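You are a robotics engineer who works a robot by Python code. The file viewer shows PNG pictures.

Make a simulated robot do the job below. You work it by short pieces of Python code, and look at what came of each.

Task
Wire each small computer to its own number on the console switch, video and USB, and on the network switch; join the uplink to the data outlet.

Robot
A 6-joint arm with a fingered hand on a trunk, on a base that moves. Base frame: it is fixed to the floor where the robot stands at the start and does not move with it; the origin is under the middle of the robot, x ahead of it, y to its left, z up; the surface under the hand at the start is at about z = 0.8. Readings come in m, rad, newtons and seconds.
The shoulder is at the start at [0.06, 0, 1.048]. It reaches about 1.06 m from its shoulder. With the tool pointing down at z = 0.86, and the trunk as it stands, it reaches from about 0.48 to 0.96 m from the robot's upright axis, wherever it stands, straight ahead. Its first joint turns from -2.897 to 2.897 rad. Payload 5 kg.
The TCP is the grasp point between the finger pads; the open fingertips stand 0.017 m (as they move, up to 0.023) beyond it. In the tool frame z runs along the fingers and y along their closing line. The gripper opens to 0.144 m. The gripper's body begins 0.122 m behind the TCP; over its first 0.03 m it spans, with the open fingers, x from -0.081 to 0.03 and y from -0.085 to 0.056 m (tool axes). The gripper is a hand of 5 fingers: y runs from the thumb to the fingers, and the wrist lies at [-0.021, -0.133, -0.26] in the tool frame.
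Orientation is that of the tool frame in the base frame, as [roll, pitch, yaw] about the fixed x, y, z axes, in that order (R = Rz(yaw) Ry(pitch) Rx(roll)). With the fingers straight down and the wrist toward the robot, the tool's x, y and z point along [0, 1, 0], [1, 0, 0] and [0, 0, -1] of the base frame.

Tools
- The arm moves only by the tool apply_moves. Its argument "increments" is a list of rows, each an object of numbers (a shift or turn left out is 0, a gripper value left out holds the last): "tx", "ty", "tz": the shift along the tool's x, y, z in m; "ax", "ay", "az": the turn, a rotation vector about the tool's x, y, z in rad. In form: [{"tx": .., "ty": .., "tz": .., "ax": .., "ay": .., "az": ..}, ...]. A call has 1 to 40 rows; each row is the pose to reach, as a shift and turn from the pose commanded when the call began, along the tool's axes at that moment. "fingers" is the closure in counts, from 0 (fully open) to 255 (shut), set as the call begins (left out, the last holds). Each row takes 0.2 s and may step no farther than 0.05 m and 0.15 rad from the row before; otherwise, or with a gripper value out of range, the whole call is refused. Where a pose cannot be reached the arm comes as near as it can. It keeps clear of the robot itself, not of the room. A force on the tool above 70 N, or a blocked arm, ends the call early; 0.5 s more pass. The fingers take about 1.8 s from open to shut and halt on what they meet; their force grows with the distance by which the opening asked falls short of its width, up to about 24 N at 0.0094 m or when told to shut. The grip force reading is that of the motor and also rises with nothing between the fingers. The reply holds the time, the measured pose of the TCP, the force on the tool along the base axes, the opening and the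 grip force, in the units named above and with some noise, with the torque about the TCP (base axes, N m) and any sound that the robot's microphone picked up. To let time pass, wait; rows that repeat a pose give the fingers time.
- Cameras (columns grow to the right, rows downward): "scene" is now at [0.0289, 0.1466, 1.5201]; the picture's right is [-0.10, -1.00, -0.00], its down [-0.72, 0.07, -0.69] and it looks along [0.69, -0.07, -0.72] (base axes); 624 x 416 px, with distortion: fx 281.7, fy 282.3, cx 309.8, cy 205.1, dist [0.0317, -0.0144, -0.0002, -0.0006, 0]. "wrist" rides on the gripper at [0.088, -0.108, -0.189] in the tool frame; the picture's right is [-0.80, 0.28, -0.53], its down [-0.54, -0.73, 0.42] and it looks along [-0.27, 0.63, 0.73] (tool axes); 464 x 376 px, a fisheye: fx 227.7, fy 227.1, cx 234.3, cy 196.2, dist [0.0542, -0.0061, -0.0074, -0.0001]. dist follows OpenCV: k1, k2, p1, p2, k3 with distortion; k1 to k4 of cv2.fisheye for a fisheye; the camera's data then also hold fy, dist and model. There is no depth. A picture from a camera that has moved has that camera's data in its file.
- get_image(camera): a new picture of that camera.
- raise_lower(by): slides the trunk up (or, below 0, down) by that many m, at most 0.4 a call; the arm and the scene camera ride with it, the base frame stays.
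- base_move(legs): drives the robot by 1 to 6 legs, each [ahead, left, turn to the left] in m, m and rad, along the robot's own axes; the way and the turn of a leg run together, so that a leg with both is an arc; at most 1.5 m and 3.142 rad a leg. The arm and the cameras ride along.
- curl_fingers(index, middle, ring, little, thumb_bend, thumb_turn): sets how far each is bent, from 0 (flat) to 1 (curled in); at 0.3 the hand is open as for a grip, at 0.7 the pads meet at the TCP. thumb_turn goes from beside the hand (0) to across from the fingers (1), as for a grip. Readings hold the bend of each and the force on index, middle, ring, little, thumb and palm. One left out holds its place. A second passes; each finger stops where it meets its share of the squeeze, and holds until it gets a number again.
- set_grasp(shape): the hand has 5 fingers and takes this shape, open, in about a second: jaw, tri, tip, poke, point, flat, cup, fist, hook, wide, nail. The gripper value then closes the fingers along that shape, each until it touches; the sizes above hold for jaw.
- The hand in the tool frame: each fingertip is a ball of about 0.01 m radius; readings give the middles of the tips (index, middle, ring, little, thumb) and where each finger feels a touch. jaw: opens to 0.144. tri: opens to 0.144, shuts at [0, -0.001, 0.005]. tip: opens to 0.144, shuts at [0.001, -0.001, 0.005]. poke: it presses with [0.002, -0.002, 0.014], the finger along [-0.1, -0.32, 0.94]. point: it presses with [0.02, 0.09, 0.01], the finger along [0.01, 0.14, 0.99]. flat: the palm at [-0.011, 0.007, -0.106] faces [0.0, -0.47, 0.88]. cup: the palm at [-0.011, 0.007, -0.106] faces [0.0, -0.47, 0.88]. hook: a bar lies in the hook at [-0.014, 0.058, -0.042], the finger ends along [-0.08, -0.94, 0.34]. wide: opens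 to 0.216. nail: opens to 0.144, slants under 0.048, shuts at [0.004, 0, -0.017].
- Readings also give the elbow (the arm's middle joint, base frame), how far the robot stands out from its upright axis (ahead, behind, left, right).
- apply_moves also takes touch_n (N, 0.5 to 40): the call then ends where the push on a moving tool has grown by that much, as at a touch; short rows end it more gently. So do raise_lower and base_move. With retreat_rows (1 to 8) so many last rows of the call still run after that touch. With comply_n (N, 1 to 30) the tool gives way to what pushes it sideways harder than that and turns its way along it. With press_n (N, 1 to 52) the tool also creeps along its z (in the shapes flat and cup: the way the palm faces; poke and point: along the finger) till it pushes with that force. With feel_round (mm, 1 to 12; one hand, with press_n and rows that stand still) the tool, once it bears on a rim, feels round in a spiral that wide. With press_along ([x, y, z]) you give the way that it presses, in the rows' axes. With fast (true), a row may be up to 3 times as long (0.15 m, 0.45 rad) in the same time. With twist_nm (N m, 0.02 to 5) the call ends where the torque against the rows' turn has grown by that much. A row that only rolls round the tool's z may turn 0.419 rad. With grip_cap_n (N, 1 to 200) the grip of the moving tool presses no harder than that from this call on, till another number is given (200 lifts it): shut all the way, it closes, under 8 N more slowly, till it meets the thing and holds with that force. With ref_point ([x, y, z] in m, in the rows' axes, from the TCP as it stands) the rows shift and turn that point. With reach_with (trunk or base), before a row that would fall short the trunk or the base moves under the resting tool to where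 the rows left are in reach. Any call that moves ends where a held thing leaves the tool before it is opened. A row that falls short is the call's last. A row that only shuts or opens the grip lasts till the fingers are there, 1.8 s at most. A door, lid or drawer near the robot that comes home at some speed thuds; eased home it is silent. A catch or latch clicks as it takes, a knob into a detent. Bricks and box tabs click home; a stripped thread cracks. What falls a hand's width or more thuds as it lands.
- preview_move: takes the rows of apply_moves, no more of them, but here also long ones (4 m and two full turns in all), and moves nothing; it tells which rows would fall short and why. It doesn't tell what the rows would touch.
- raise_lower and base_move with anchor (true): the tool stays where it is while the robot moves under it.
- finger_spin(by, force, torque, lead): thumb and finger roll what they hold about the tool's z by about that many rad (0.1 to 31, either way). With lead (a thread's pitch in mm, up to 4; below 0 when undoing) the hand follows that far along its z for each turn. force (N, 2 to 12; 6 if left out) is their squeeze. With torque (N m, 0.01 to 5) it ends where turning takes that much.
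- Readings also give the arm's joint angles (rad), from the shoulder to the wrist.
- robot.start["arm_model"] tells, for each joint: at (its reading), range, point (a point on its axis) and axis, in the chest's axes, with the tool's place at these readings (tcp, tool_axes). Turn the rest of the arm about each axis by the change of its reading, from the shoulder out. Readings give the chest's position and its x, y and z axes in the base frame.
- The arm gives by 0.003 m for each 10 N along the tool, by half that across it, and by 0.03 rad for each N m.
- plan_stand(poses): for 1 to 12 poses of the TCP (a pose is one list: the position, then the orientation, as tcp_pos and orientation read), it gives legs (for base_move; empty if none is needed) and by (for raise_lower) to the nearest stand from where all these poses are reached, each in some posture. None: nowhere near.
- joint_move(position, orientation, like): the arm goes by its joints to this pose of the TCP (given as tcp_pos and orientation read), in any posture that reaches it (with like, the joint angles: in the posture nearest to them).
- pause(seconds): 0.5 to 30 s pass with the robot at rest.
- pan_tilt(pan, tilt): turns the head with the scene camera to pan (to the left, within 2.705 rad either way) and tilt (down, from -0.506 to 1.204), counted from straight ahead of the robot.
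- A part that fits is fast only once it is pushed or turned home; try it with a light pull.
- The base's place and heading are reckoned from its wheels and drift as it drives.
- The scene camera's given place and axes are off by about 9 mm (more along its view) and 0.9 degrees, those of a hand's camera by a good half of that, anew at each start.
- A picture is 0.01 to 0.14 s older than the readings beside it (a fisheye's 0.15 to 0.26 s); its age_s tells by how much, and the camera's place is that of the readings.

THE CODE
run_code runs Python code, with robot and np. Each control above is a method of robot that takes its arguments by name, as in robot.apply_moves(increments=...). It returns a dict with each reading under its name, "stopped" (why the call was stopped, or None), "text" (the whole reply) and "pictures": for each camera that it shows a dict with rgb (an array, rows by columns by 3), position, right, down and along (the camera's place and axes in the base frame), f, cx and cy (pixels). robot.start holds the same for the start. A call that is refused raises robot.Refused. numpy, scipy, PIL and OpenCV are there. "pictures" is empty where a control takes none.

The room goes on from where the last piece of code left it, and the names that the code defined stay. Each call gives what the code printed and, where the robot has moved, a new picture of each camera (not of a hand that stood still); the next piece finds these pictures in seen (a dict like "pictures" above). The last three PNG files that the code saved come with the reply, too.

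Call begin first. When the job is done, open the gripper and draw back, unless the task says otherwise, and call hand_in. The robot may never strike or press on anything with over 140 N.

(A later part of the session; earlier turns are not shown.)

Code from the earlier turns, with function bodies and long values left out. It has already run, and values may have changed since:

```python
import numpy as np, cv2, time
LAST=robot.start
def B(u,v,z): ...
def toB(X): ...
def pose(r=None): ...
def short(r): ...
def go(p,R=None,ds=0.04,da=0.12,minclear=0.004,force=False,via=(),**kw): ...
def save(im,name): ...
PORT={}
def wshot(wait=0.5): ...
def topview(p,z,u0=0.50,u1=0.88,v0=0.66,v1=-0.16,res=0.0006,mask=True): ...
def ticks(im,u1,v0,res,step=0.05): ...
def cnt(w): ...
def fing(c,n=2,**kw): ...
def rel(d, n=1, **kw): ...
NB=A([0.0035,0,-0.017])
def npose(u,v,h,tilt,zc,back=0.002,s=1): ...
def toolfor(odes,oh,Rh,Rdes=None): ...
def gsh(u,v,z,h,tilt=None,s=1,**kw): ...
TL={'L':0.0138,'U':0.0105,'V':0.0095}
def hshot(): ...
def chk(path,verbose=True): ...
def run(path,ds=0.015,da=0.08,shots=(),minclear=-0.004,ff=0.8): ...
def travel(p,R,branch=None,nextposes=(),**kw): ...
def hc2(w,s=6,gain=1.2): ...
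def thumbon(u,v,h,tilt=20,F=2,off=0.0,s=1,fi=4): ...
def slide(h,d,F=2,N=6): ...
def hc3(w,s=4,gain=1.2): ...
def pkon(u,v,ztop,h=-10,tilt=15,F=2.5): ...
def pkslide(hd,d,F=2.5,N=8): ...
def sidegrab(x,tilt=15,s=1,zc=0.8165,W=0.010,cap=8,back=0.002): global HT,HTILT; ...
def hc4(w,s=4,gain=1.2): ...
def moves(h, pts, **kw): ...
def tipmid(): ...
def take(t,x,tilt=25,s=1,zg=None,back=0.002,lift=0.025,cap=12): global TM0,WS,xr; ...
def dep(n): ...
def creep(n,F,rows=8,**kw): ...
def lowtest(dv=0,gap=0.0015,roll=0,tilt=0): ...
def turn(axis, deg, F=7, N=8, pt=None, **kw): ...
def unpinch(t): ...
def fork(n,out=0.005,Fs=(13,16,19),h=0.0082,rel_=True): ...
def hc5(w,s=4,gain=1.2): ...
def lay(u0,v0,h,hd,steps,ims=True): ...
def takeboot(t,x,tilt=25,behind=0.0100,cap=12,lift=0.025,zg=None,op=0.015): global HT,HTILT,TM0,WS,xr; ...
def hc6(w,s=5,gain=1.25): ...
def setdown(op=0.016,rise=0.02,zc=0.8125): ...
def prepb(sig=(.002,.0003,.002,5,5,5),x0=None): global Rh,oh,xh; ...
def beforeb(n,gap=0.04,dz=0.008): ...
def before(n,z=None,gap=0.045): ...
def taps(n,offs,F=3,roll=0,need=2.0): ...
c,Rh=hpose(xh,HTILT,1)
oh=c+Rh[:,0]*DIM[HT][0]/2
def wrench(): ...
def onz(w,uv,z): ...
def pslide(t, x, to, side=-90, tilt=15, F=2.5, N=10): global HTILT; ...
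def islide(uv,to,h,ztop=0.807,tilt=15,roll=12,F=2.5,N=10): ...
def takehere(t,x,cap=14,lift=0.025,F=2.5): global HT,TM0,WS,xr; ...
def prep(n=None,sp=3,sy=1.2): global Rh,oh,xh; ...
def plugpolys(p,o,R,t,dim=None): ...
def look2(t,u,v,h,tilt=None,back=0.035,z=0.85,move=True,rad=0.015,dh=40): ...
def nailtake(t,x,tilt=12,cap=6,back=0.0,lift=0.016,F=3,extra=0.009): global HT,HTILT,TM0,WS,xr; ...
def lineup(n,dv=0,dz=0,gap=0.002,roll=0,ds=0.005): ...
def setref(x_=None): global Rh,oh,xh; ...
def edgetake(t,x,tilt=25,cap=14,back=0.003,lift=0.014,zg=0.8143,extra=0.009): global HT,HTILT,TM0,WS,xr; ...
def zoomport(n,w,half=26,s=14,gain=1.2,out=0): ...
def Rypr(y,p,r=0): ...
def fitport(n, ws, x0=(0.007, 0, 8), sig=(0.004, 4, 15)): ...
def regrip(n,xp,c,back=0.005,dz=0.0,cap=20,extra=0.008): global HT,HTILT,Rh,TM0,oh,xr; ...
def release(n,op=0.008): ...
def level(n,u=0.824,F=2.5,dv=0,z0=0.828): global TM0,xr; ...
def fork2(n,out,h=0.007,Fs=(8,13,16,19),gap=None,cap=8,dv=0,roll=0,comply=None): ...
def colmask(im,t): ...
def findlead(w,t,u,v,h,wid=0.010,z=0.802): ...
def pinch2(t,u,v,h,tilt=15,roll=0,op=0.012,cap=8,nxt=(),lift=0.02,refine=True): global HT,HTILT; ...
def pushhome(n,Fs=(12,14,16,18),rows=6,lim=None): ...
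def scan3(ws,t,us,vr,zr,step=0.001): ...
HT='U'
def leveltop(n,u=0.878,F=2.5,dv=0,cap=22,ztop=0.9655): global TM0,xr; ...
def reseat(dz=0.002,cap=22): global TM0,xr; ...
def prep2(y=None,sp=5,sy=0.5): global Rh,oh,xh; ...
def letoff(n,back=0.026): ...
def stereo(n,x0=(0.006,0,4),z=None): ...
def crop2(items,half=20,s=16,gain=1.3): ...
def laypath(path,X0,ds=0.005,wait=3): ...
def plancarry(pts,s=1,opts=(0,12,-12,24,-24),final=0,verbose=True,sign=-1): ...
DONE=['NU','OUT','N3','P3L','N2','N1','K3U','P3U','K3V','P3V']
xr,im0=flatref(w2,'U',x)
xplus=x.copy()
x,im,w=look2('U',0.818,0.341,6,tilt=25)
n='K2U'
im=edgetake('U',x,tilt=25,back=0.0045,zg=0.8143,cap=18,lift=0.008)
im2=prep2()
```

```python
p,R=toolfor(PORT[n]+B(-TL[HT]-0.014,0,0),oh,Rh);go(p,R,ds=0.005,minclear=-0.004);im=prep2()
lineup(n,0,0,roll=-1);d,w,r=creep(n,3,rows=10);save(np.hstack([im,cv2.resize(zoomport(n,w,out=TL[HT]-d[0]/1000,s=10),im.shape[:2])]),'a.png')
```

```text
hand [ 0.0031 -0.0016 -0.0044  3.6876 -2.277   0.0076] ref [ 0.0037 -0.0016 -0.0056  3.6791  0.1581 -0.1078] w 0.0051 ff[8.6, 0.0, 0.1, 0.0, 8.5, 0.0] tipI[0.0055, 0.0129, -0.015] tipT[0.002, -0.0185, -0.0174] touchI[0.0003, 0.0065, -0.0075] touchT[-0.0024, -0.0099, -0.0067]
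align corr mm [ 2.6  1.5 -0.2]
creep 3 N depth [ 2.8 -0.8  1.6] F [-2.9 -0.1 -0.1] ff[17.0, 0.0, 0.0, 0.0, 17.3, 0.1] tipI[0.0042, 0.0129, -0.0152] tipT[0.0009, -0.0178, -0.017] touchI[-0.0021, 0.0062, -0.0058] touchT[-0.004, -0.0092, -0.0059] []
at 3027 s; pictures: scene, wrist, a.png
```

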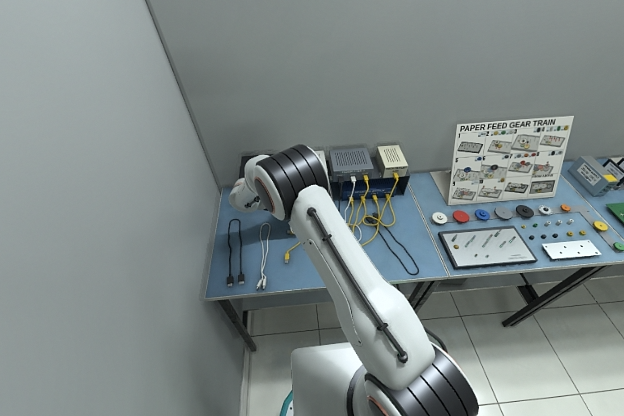

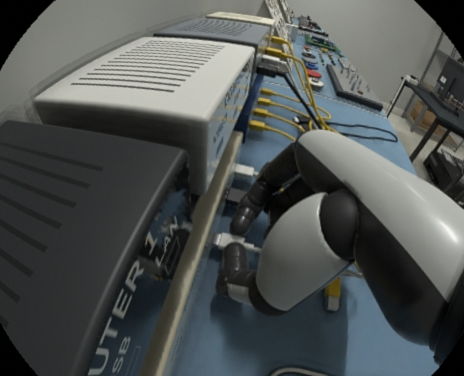

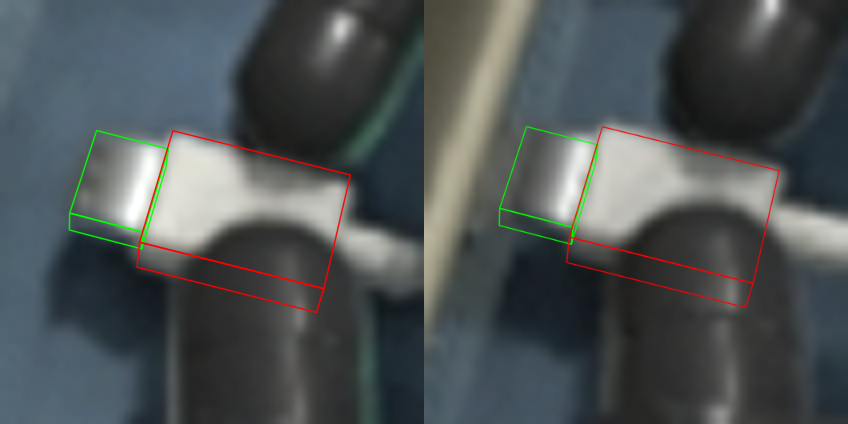

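```python
d,w1,r=turn(0,-2,5);d,w2,r=turn(0,3.5,6.5);xp,c,im=fitport(n,[w2],x0=(0.006,0,0))
save(np.hstack([zoomport(n,w1,out=TL[HT]-d[0]/1000,s=9)[:470,:470],im[:470,:470]]),'a.png')
```

```text
turn 0 -2 depth [ 3.5 -0.4  0.9] F [-4.8 -0.5 -0.3] ff[18.0, 0.0, 0.1, 0.0, 17.9, 0.1] tipI[0.0042, 0.0129, -0.0152] tipT[0.0009, -0.0178, -0.017] touchI[-0.0023, 0.006, -0.0058] touchT[-0.0031, -0.0099, -0.0064] []
turn 0 3.5 depth [ 5.4 -2.6  1.2] F [-4.7 -1.  -0.8] ff[18.4, 0.0, 0.0, 0.0, 18.3, 0.0] tipI[0.0042, 0.0129, -0.0152] tipT[0.0009, -0.0178, -0.017] touchI[-0.0012, 0.0061, -0.0062] touchT[-0.0064, -0.0097, -0.0065] []
out 6.6 yaw 4.4 pitch -3.3 [0.2 1.3 2.3] centre [0.8447 0.3189 0.8207]
at 3033 s; pictures: scene, wrist, a.png
```

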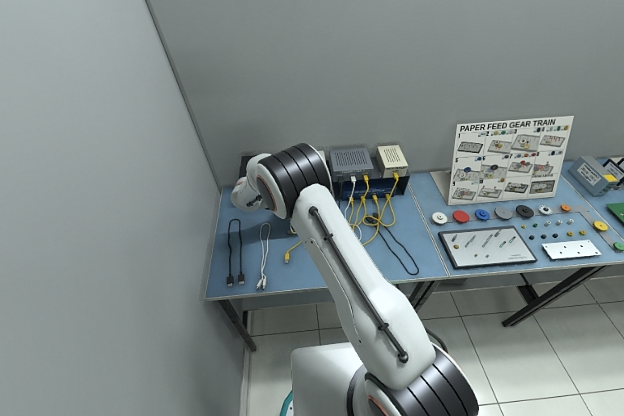

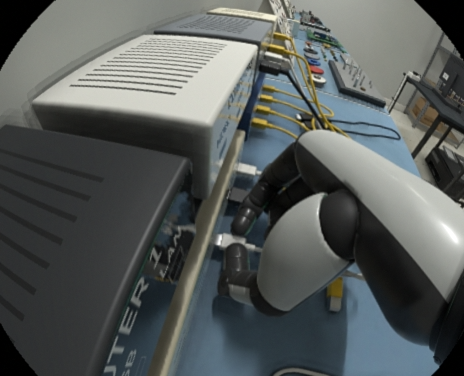

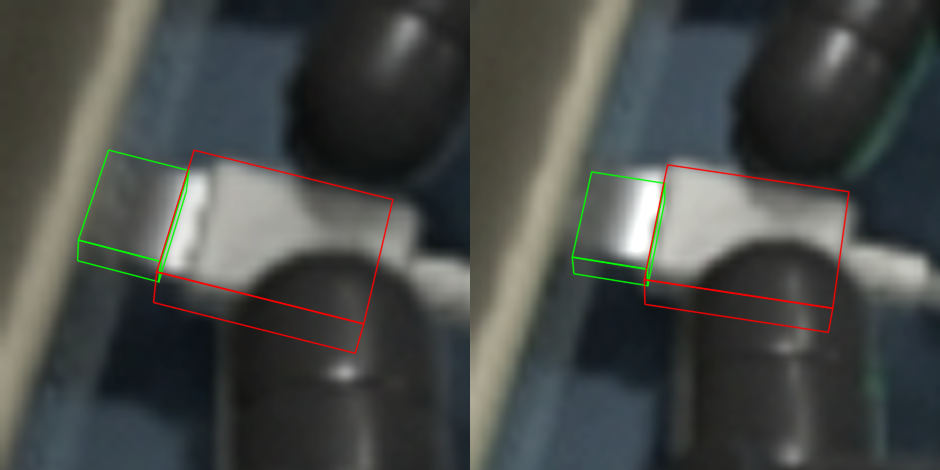

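```python
rel([0,0.0012,-0.0006],n=2);d,w1,r=turn(0,-1.5,8);xp,c,im=fitport(n,[w1],x0=(0.006,0,0))
save(np.hstack([zoomport(n,w1,out=xp[0],s=9)[:470,:470],im[:470,:470]]),'a.png')
```

```text
turn 0 -1.5 depth [ 5.9 -1.4 -1.2] F [-7.9 -1.1  0.5] ff[19.0, 0.0, 0.0, 0.0, 18.7, 0.0] tipI[0.004, 0.0129, -0.0136] tipT[0.0009, -0.0178, -0.017] touchI[-0.0018, 0.0057, -0.0053] touchT[-0.0041, -0.0111, -0.0074] []
out 6.2 yaw 0.8 pitch -1.4 [0.1 1.1 1.8] centre [0.845  0.3201 0.82  ]
at 3036 s; pictures: scene, wrist, a.png
```

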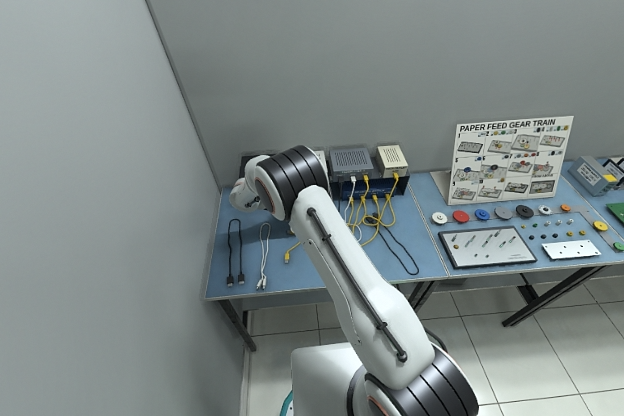

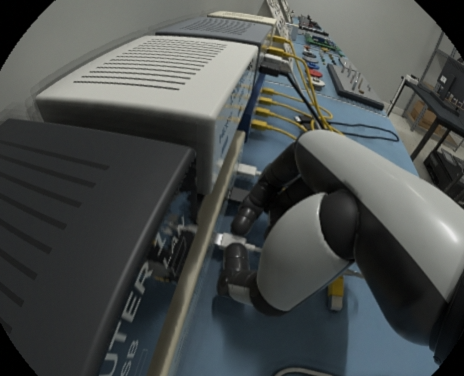

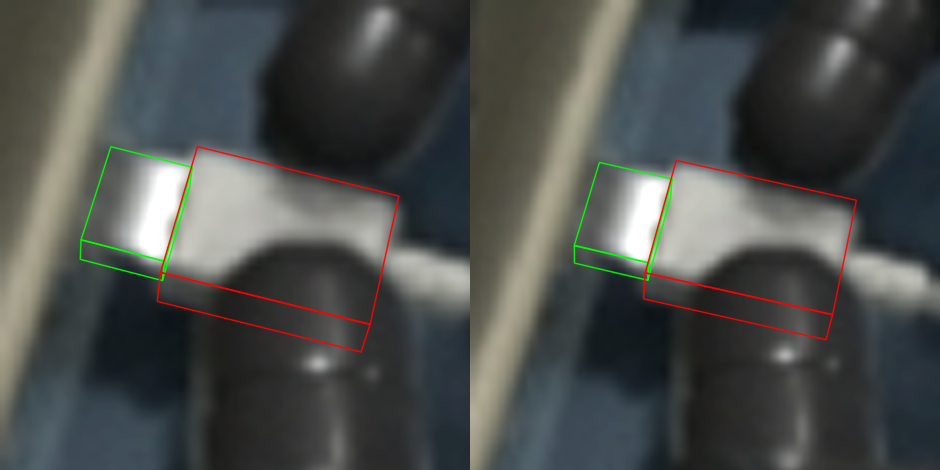

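```python
xp,c,im0=letoff(n,back=0.03);xp,c,im=stereo(n,z=0.875);save(np.hstack([im0,im]),'a.png')
```

```text
F [-3.9 -0.6 -0.6]
B[0.846  0.3196 0.8181] F[ 0.1 -0.2  0.3] w0.0150 ff0.1 st=None  ff[0.0, 0.0, 0.1, 0.0, 0.0, 0.0] tipI[0.0044, 0.0182, -0.0151] tipT[0.0024, -0.0198, -0.0182] touchINone touchTNone
out 6.3 yaw 3.8 pitch 0.3 [0.1 0.5 1. ] centre [0.845  0.3191 0.8194]
out 7.6 yaw -1.5 pitch -8.8 [0.1 0.2 0.4] centre [0.8439 0.3209 0.8227]
out 7.8 yaw -1.6 pitch -9.3 [0.1 0.2 0.4] centre [0.8437 0.3209 0.8229]
at 3048 s; pictures: scene, wrist, a.png
```

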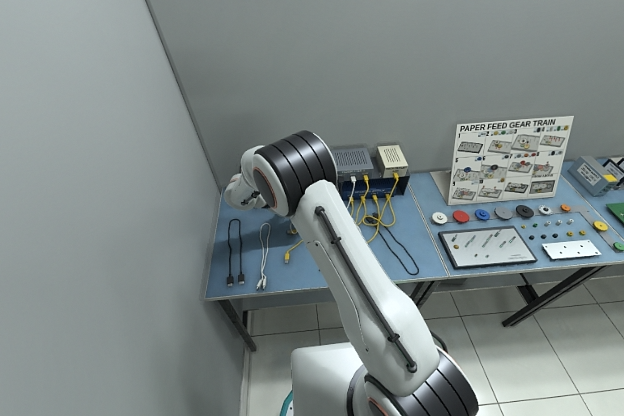

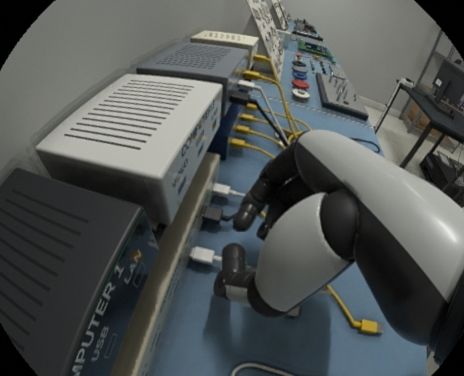

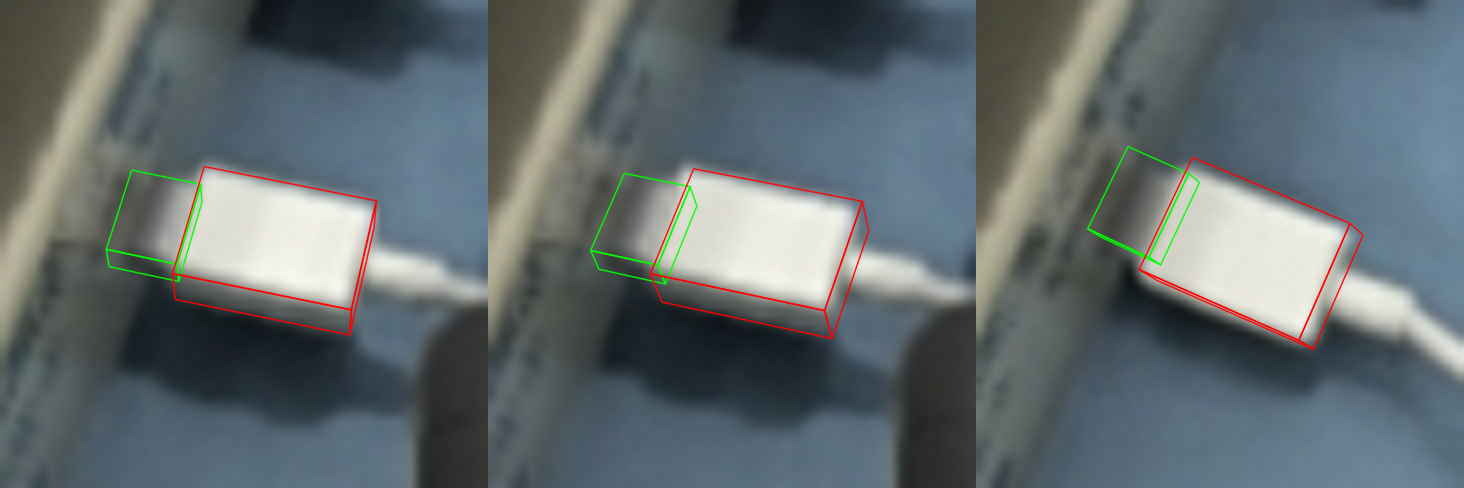

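```python
rel([-0.012,0,0],n=2);fing(cnt(0.014),n=3);got,im=fork2(n,0.0066,h=0.0066,dv=0.0002,roll=-2,Fs=(5,10,14,17,20),cap=10);print(got);save(im,'a.png')
```

```text
boot B[0.8237 0.3182 0.8104] F[-1.5  0.  -0.4] w0.0000 ff9.4 st=None  ff[7.0, 0.0, 0.0, 0.0, 6.9, 0.1] tipI[0.0053, 0.0064, -0.0147] tipT[0.0033, -0.0113, -0.0165] touchI[0.004, 0.0008, -0.0092] touchT[0.0041, -0.0046, -0.0073]
5 ball-rear -19.0 dz 7.3 [-3.9 -0.3  0.2] ff[8.0, 0.0, 0.0, 0.0, 7.2, 0.0] tipI[0.0053, 0.0064, -0.0147] tipT[0.0033, -0.0113, -0.0165] touchI[0.0045, 0.0009, -0.0092] touchT[0.0031, -0.0046, -0.007] []
10 ball-rear -17.6 dz 6.3 [-7.2 -0.1  0.1] ff[10.8, 0.0, 0.0, 0.0, 8.5, 0.1] tipI[0.0053, 0.0064, -0.0147] tipT[0.0013, -0.0114, -0.0165] touchI[0.0038, 0.0014, -0.0081] touchT[0.002, -0.0057, -0.008] []
14 ball-rear -14.5 dz 5.5 [-11.   -0.6   0.2] ff[14.2, 0.1, 0.1, 0.0, 8.5, 0.1] tipI[0.0052, 0.0082, -0.0148] tipT[0.0011, -0.0126, -0.0181] touchI[0.0051, 0.0007, -0.0069] touchT[0.0009, -0.0052, -0.0078] []
17 ball-rear -12.2 dz 7.0 [-13.9  -0.8   0.7] ff[17.7, 0.1, 0.0, 0.0, 9.5, 0.0] tipI[0.0052, 0.0082, -0.0148] tipT[0.0011, -0.0126, -0.0181] touchI[0.0075, 0.0017, -0.0077] touchT[0.001, -0.0048, -0.0079] ['heard: snap']
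ball-rear -12.1 []
out 1.3 yaw -1.6 pitch -0.2 [0.2 0.7 1.3] centre [0.8499 0.3208 0.8196]
True
at 3070 s; pictures: scene, wrist, a.png
```

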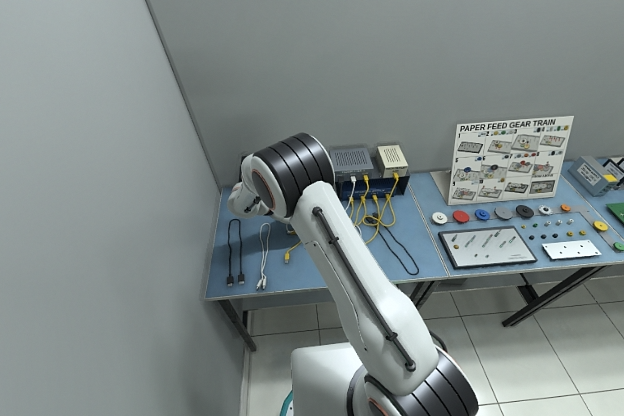

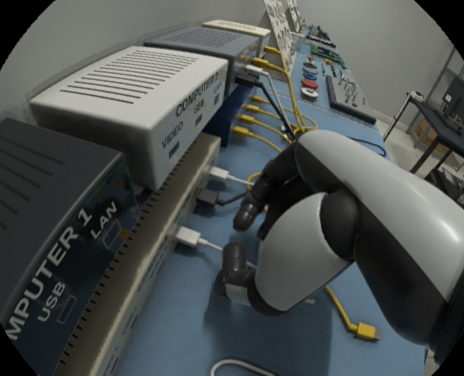

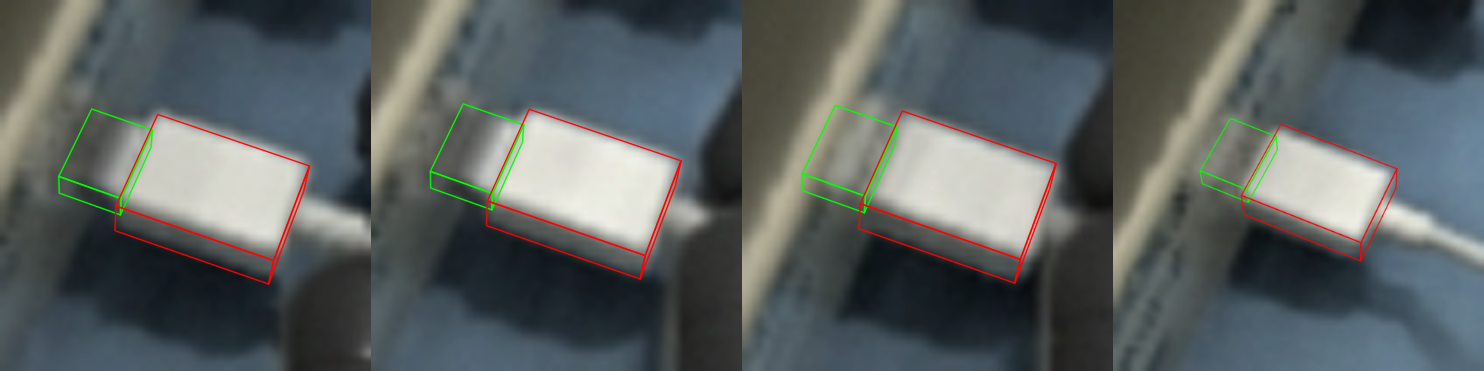

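```python
DONE.append('K2U');rel([-0.02,0,0.06],n=3)
travel(*npose(0.68,0.13,60,15,0.97),branch=-1);w=wshot()
save(ticks(topview(w,0.805,0.49,0.88,0.62,0.05,0.0005),0.88,0.62,0.0005),'a.png');print(LAST['joint angles'])
```

```text
jmove B[0.6799 0.1283 0.9532] F[ 0.  -0.1  0.6] w0.0149 ff0.1 st=None  [0.155, 0.106, 0.0, 2.426, 0.403, -0.098, 0.106]
[0.148, 0.106, 0.0, 2.429, 0.492, -0.108, 0.035]
at 3078 s; pictures: scene, wrist, a.png
```

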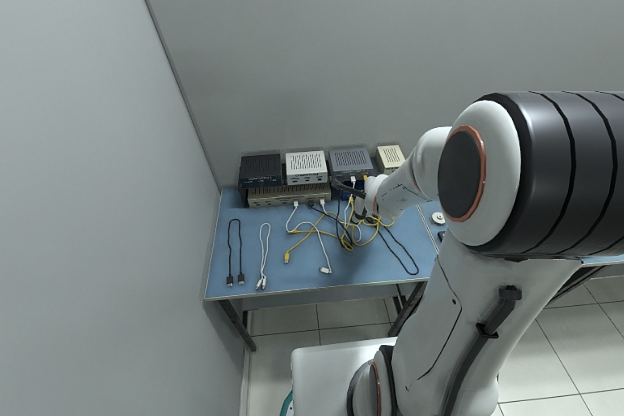

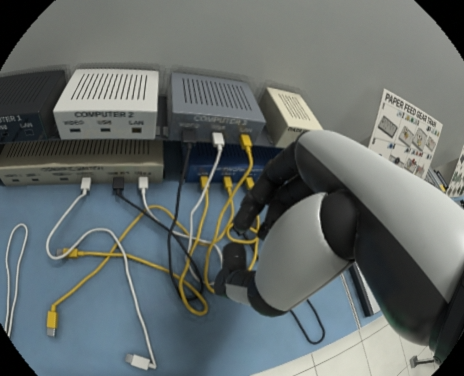

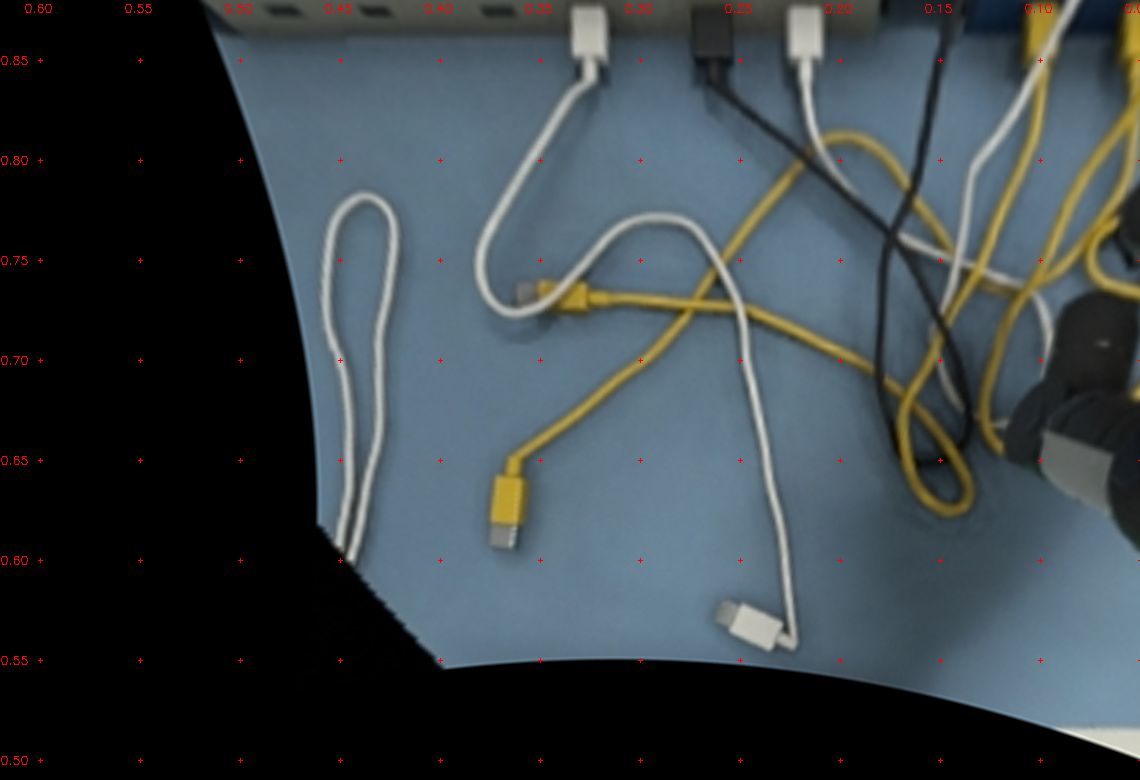

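```python
n='P2L';x,im,w=look2('L',0.63,0.366,176,tilt=25);save(im,'a.png');print(LAST['joint angles'])
```

```text
jmove B[0.6605 0.3654 0.8922] F[0.1 0.7 0.3] w0.0149 ff0.0 st=None  [-0.075, 0.812, 0.0, 1.539, -1.962, -1.449, 1.861]
plug [  0.6296   0.3643 173.7937] coarse [  0.629   0.364 168.   ] 0.66
[-0.075, 0.929, 0.0, 1.503, -1.976, -1.375, 1.784]
at 3084 s; pictures: scene, wrist, a.png
```

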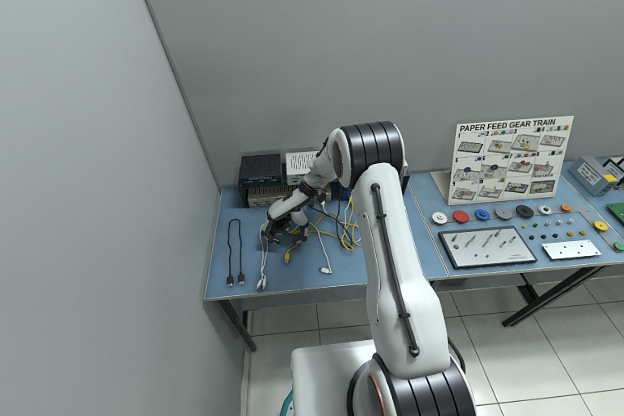

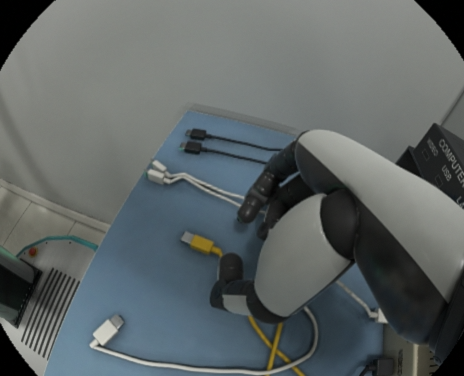

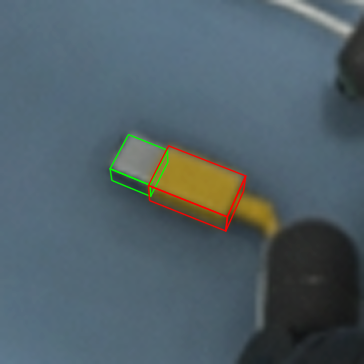

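```python
wwall=w
im=edgetake('L',x,tilt=25,back=0.0045,zg=0.8166,cap=20,lift=0.02);save(im,'a.png')
path=plancarry([(0.635,0.35,0.87,160),(0.64,0.32,0.90,120),(0.66,0.28,0.92,80),(0.70,0.26,0.94,40),(0.75,0.245,0.97,10),(0.79,0.235,0.99,0)]);print(chk(path))
```

```text
down zc 0.8130 ff[0.1, 0.1, 0.1, 0.0, 0.0, 0.0] tipI[0.004, 0.0224, -0.0156] tipT[0.0026, -0.0227, -0.0173] touchINone touchTNone
zc 0.8182
shut zc 0.8185 B[0.6281 0.3654 0.8016] F[0.2 0.8 2. ] w0.0063 ff20.2 st=None  ff[18.8, 0.0, 0.1, 0.0, 18.6, 0.1] tipI[0.004, 0.0132, -0.0153] tipT[0.0032, -0.0157, -0.0174] touchI[-0.002, 0.0059, -0.0071] touchT[-0.0029, -0.0085, -0.0072]
up B[0.6299 0.3643 0.8211] F[0.6 1.  0.9] w0.0057 ff20.4 st=None  ff[18.1, 0.0, 0.0, 0.0, 18.0, 0.0] tipI[0.004, 0.0132, -0.0153] tipT[0.0032, -0.0156, -0.0167] touchI[-0.0028, 0.0049, -0.0071] touchT[-0.0027, -0.0078, -0.0072]
flatref [ 0.0005 -0.0008 -0.0048  1.1231  0.142  -0.0472]
plan 0.73 [-0.38  0.5   0.    1.85  2.47 -1.14 -0.06]
True [-0.38  0.5   0.    1.85  2.47 -1.14 -0.06] (0.06601397185348293, 'table', 1) 0.29 every row is in reach

True
at 3097 s; pictures: scene, wrist, a.png
```

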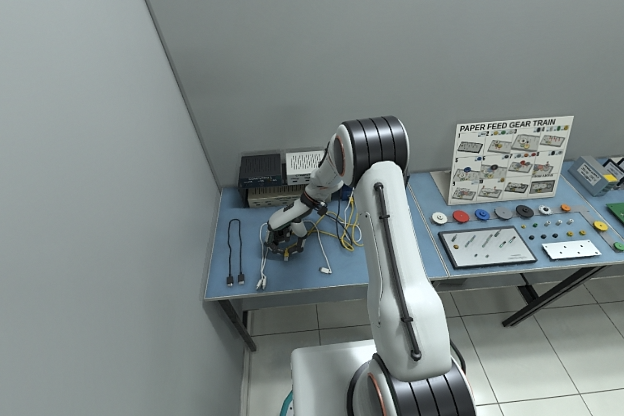

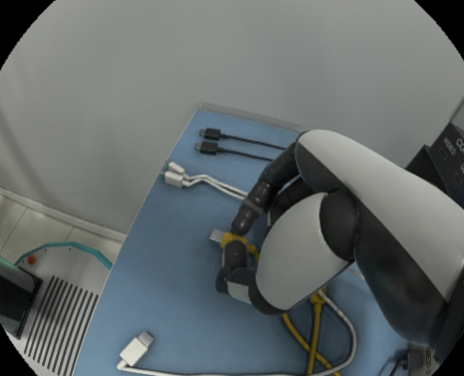

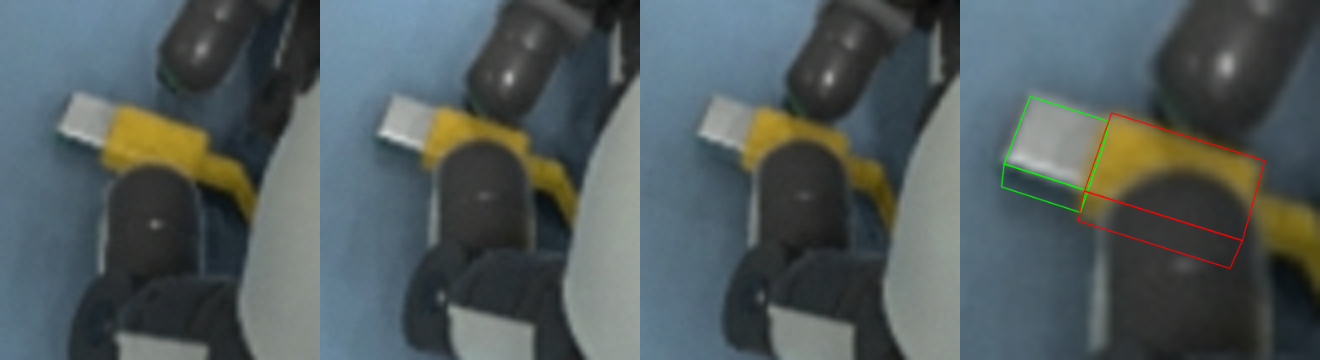

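```python
run(path,ds=0.012,da=0.05,shots=(1,3,5))
```

```text
0 B[0.6297 0.3516 0.8523] F[-0.4 -0.8 -1.4] w0.0057 ff20.2 st=None  18.0 []
1 B[0.6392 0.324  0.8853] F[-0.3 -0.2 -0.1] w0.0055 ff20.0 st=None  17.0 []
2 B[0.66   0.2849 0.9006] F[0.2 0.7 0.1] w0.0052 ff20.0 st=None  17.4 []
3 B[0.7029 0.2606 0.9223] F[-0.1 -0.4 -0.5] w0.0052 ff19.9 st=None  17.0 []
4 B[0.7532 0.2467 0.9544] F[-0.4 -0.3 -0.3] w0.0052 ff20.3 st=None  17.8 []
5 B[0.794  0.234  0.9733] F[0.6 0.5 0. ] w0.0052 ff20.3 st=None  17.7 []
at 3114 s; pictures: scene, wrist, a.png
```

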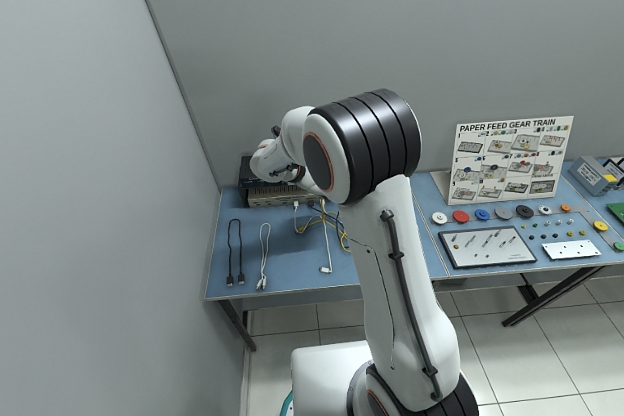

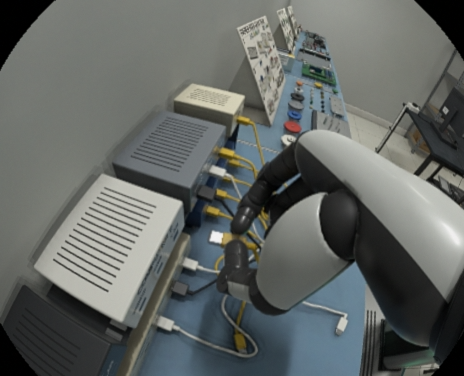

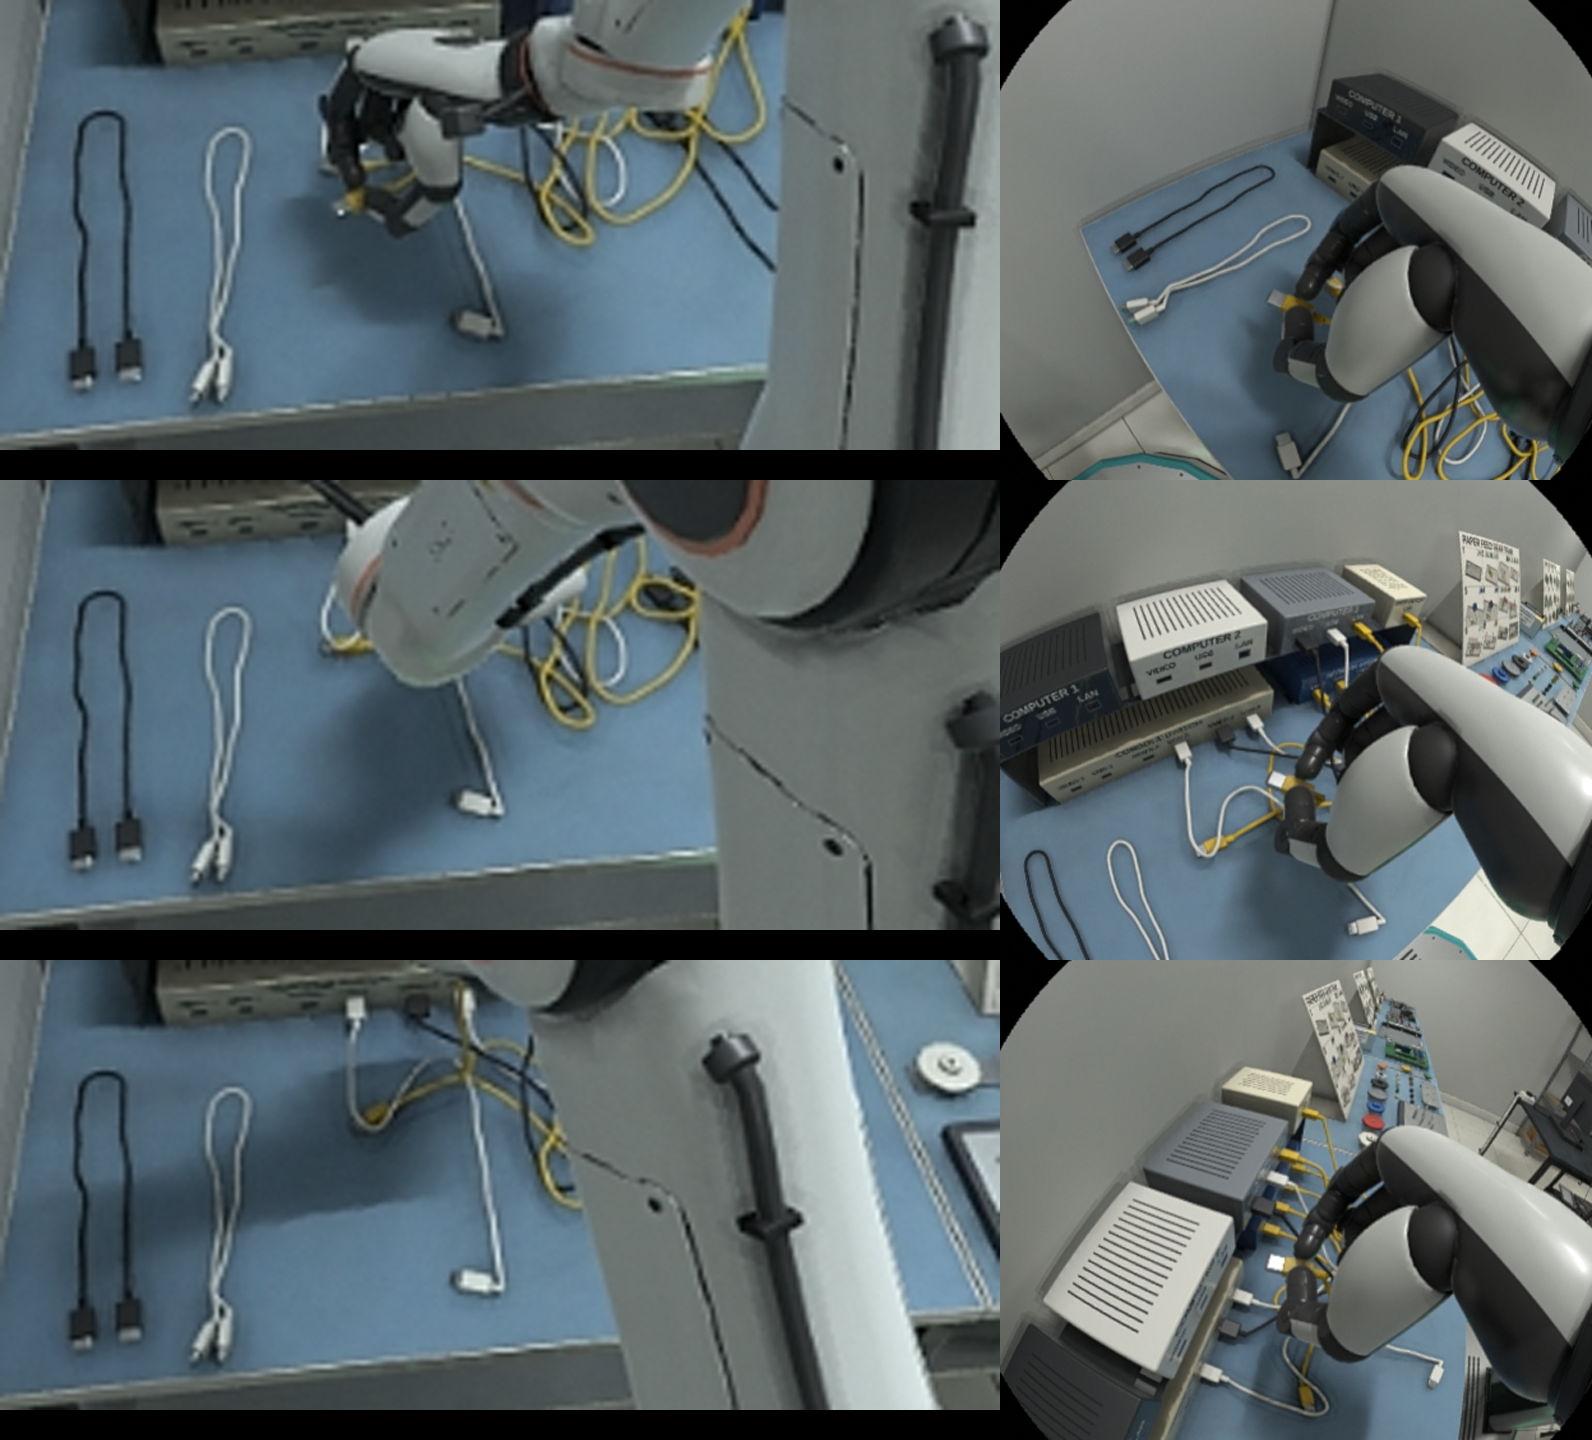

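```python
setref([xr[0],xr[1],xr[2],xr[3],0,0]);im0=prep2()
p,R=toolfor(PORT[n]+B(-TL[HT]-0.016,0,0.02),oh,Rh);go(p,R,ds=0.006,minclear=-0.004)
p,R=toolfor(PORT[n]+B(-TL[HT]-0.016,0,0),oh,Rh);go(p,R,ds=0.006,minclear=-0.004)
im=prep2();print(short(LAST));w=wshot()
save(np.hstack([im0,im,cv2.resize(zoomport(n,w,out=TL[HT]+0.016),im.shape[:2])]),'a.png')
```

```text
hand [  0.0015  -0.0008  -0.0064   1.7727 -13.0135  -0.0055] ref [ 0.0005 -0.0008 -0.0048  1.1231  0.142  -0.0472] w 0.0052 ff[16.3, 0.1, 0.0, 0.0, 16.4, 0.0] tipI[0.0058, 0.0127, -0.0148] tipT[0.0034, -0.0152, -0.018] touchI[0.0008, 0.0063, -0.007] touchT[-0.0015, -0.0071, -0.0069]
hand [ 0.0019 -0.0008 -0.0058  0.2909  6.4875  0.2561] ref [ 0.0005 -0.0008 -0.0048  1.1231  0.142  -0.0472] w 0.0051 ff[17.1, 0.1, 0.0, 0.0, 16.4, 0.0] tipI[0.0038, 0.0133, -0.0151] tipT[0.004, -0.0145, -0.0177] touchI[-0.0003, 0.0064, -0.007] touchT[-0.0011, -0.0067, -0.0071]
B[0.8234 0.2233 0.925 ] F[-0.3  0.3  0.2] w0.0051 ff20.0 st=None
at 3120 s; pictures: scene, wrist, a.png
```

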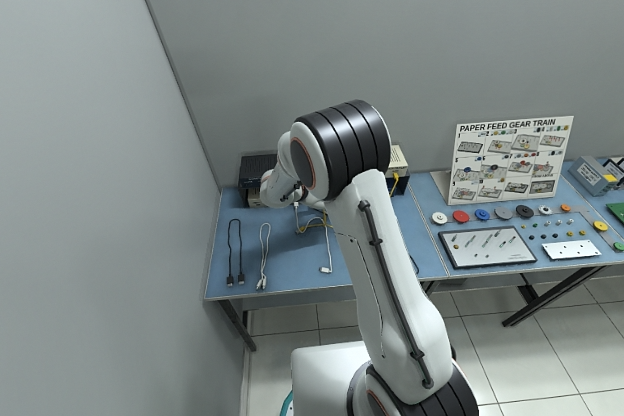

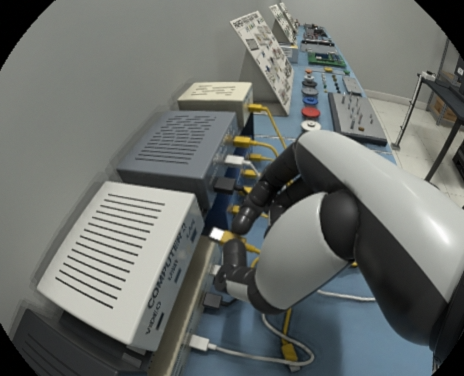

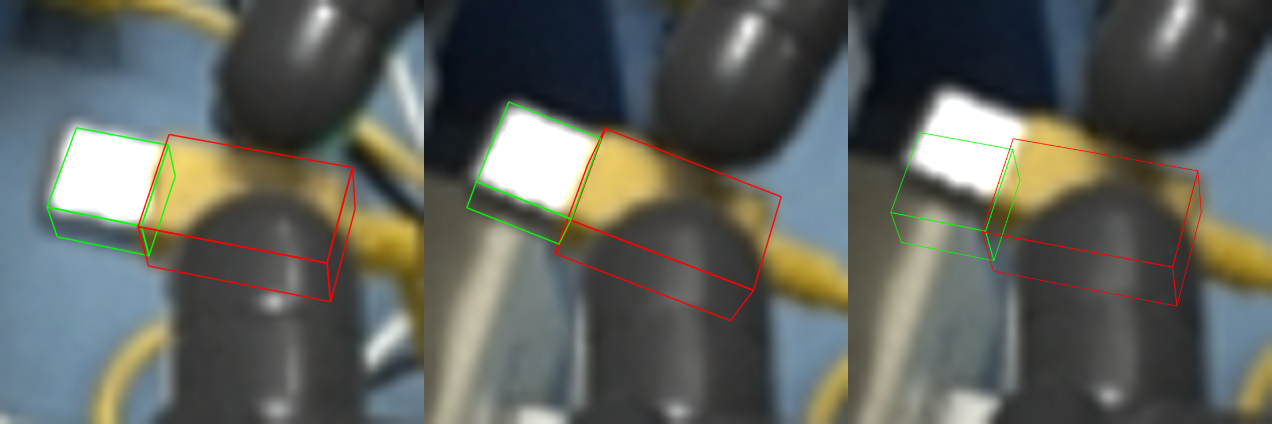

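```python
ims=[]
for k in range(2):
    p,R=toolfor(PORT[n]+B(-TL[HT]-0.008,0,0),oh,Rh);go(p,R,ds=0.004,da=0.04,minclear=-0.004);ims.append(prep2())
w=wshot();ims.append(cv2.resize(zoomport(n,w,out=TL[HT]+0.008),ims[0].shape[:2]));save(np.hstack(ims),'a.png')
```

```text
hand [ 0.0009 -0.0008 -0.0059  1.4767  7.6576  0.1308] ref [ 0.0005 -0.0008 -0.0048  1.1231  0.142  -0.0472] w 0.0055 ff[18.7, 0.1, 0.0, 0.0, 18.0, 0.0] tipI[0.0038, 0.0133, -0.0151] tipT[0.0041, -0.0156, -0.0171] touchI[-0.0024, 0.0057, -0.0073] touchT[-0.0021, -0.008, -0.007]
hand [ 0.0008 -0.0008 -0.0061  1.8147  8.4028  0.0535] ref [ 0.0005 -0.0008 -0.0048  1.1231  0.142  -0.0472] w 0.0055 ff[18.6, 0.0, 0.0, 0.1, 18.1, 0.1] tipI[0.0038, 0.0133, -0.0151] tipT[0.0041, -0.0156, -0.0171] touchI[-0.0022, 0.0069, -0.0067] touchT[-0.0017, -0.0078, -0.007]
at 3125 s; pictures: scene, wrist, a.png
```

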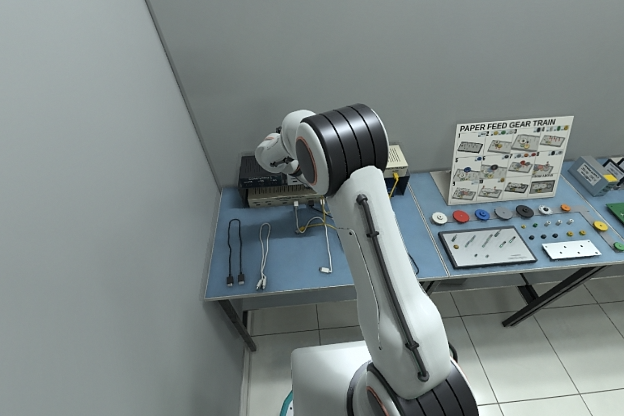

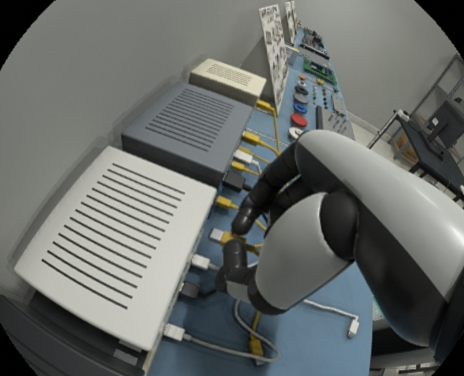

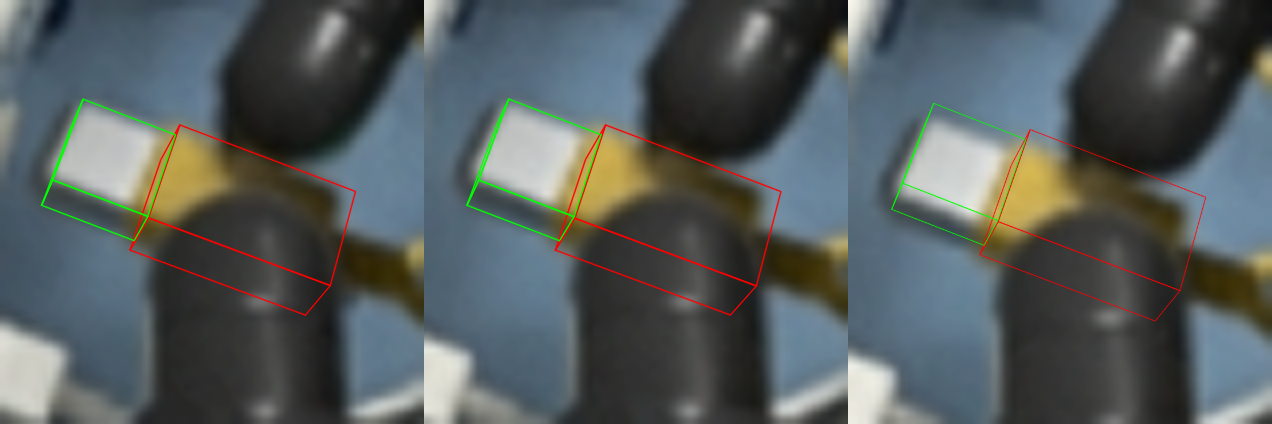

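```python
lineup(n,0,0,roll=0);d,w,r=creep(n,3,rows=10);save(np.hstack([zoomport(n,w,out=TL[HT]-d[0]/1000,s=10)]),'a.png')
```

```text
align corr mm [ 1.4  1.  -0.2]
creep 3 N depth [ 0.4 -0.7 -0.7] F [-3.7 -0.2  0.4] ff[17.8, 0.1, 0.0, 0.0, 17.7, 0.0] tipI[0.0033, 0.0131, -0.0147] tipT[0.0029, -0.016, -0.0168] touchI[-0.0022, 0.0073, -0.0069] touchT[-0.0028, -0.0069, -0.0071] []
at 3133 s; pictures: scene, wrist, a.png
```

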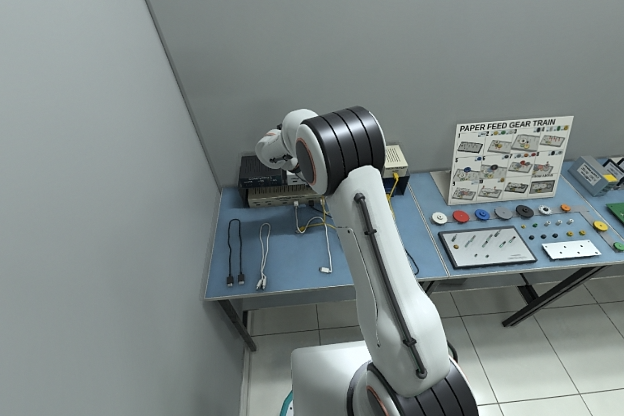

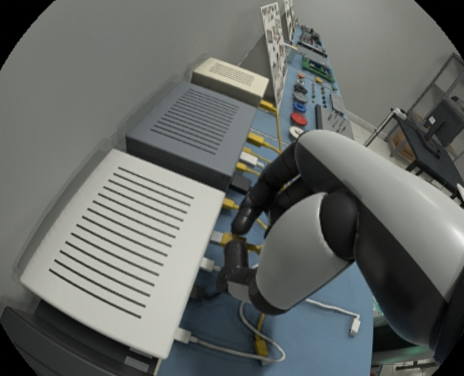

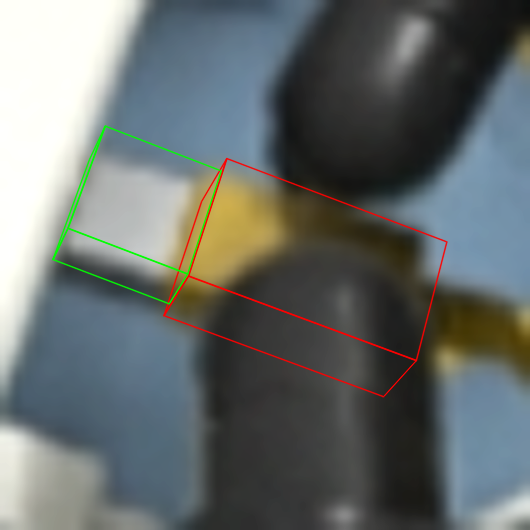

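```python
rel([-0.02,0,0],n=5);b=toB(pose()[0]+pose()[1]@NB);gsh(0.805,b[1],0.96,0,ds=0.006,da=0.04)
im=leveltop(n,cap=20,u=0.872,dv=0.008);save(im,'a.png')
```

```text
zc 0.9845 ff[18.1, 0.0, 0.1, 0.1, 18.1, 0.0] tipI[0.0061, 0.0126, -0.0161] tipT[0.0035, -0.0157, -0.0167] touchI[0.0007, 0.0057, -0.0067] touchT[-0.0013, -0.0086, -0.0069] 0.0053 [0.02, 0.01, 2.54]
hand [ 0.0017 -0.0013 -0.0057 -3.2096  0.0067  0.0403] ref [ 0.0005 -0.0008 -0.0048  1.1231  0.     -0.0472] w 0.0053 ff[18.2, 0.0, 0.1, 0.1, 18.2, 0.1] tipI[0.0061, 0.0126, -0.0161] tipT[0.0035, -0.0157, -0.0167] touchI[0.0011, 0.0058, -0.007] touchT[0.0001, -0.0075, -0.0054]
plug centre [0.8744 0.2352 0.9735] expected z 0.9705
hand [ 0.0016 -0.0013 -0.0056 -3.3024 -0.7919  0.1162] ref [ 0.0017 -0.0013 -0.0057 -3.2096  0.0067  0.0403] w 0.0052 ff[17.5, 0.0, 0.0, 0.0, 17.5, 0.0] tipI[0.0059, 0.013, -0.0153] tipT[0.0035, -0.0157, -0.0167] touchI[0.0015, 0.0054, -0.0071] touchT[-0.0018, -0.008, -0.006]
at 3147 s; pictures: scene, wrist, a.png
```

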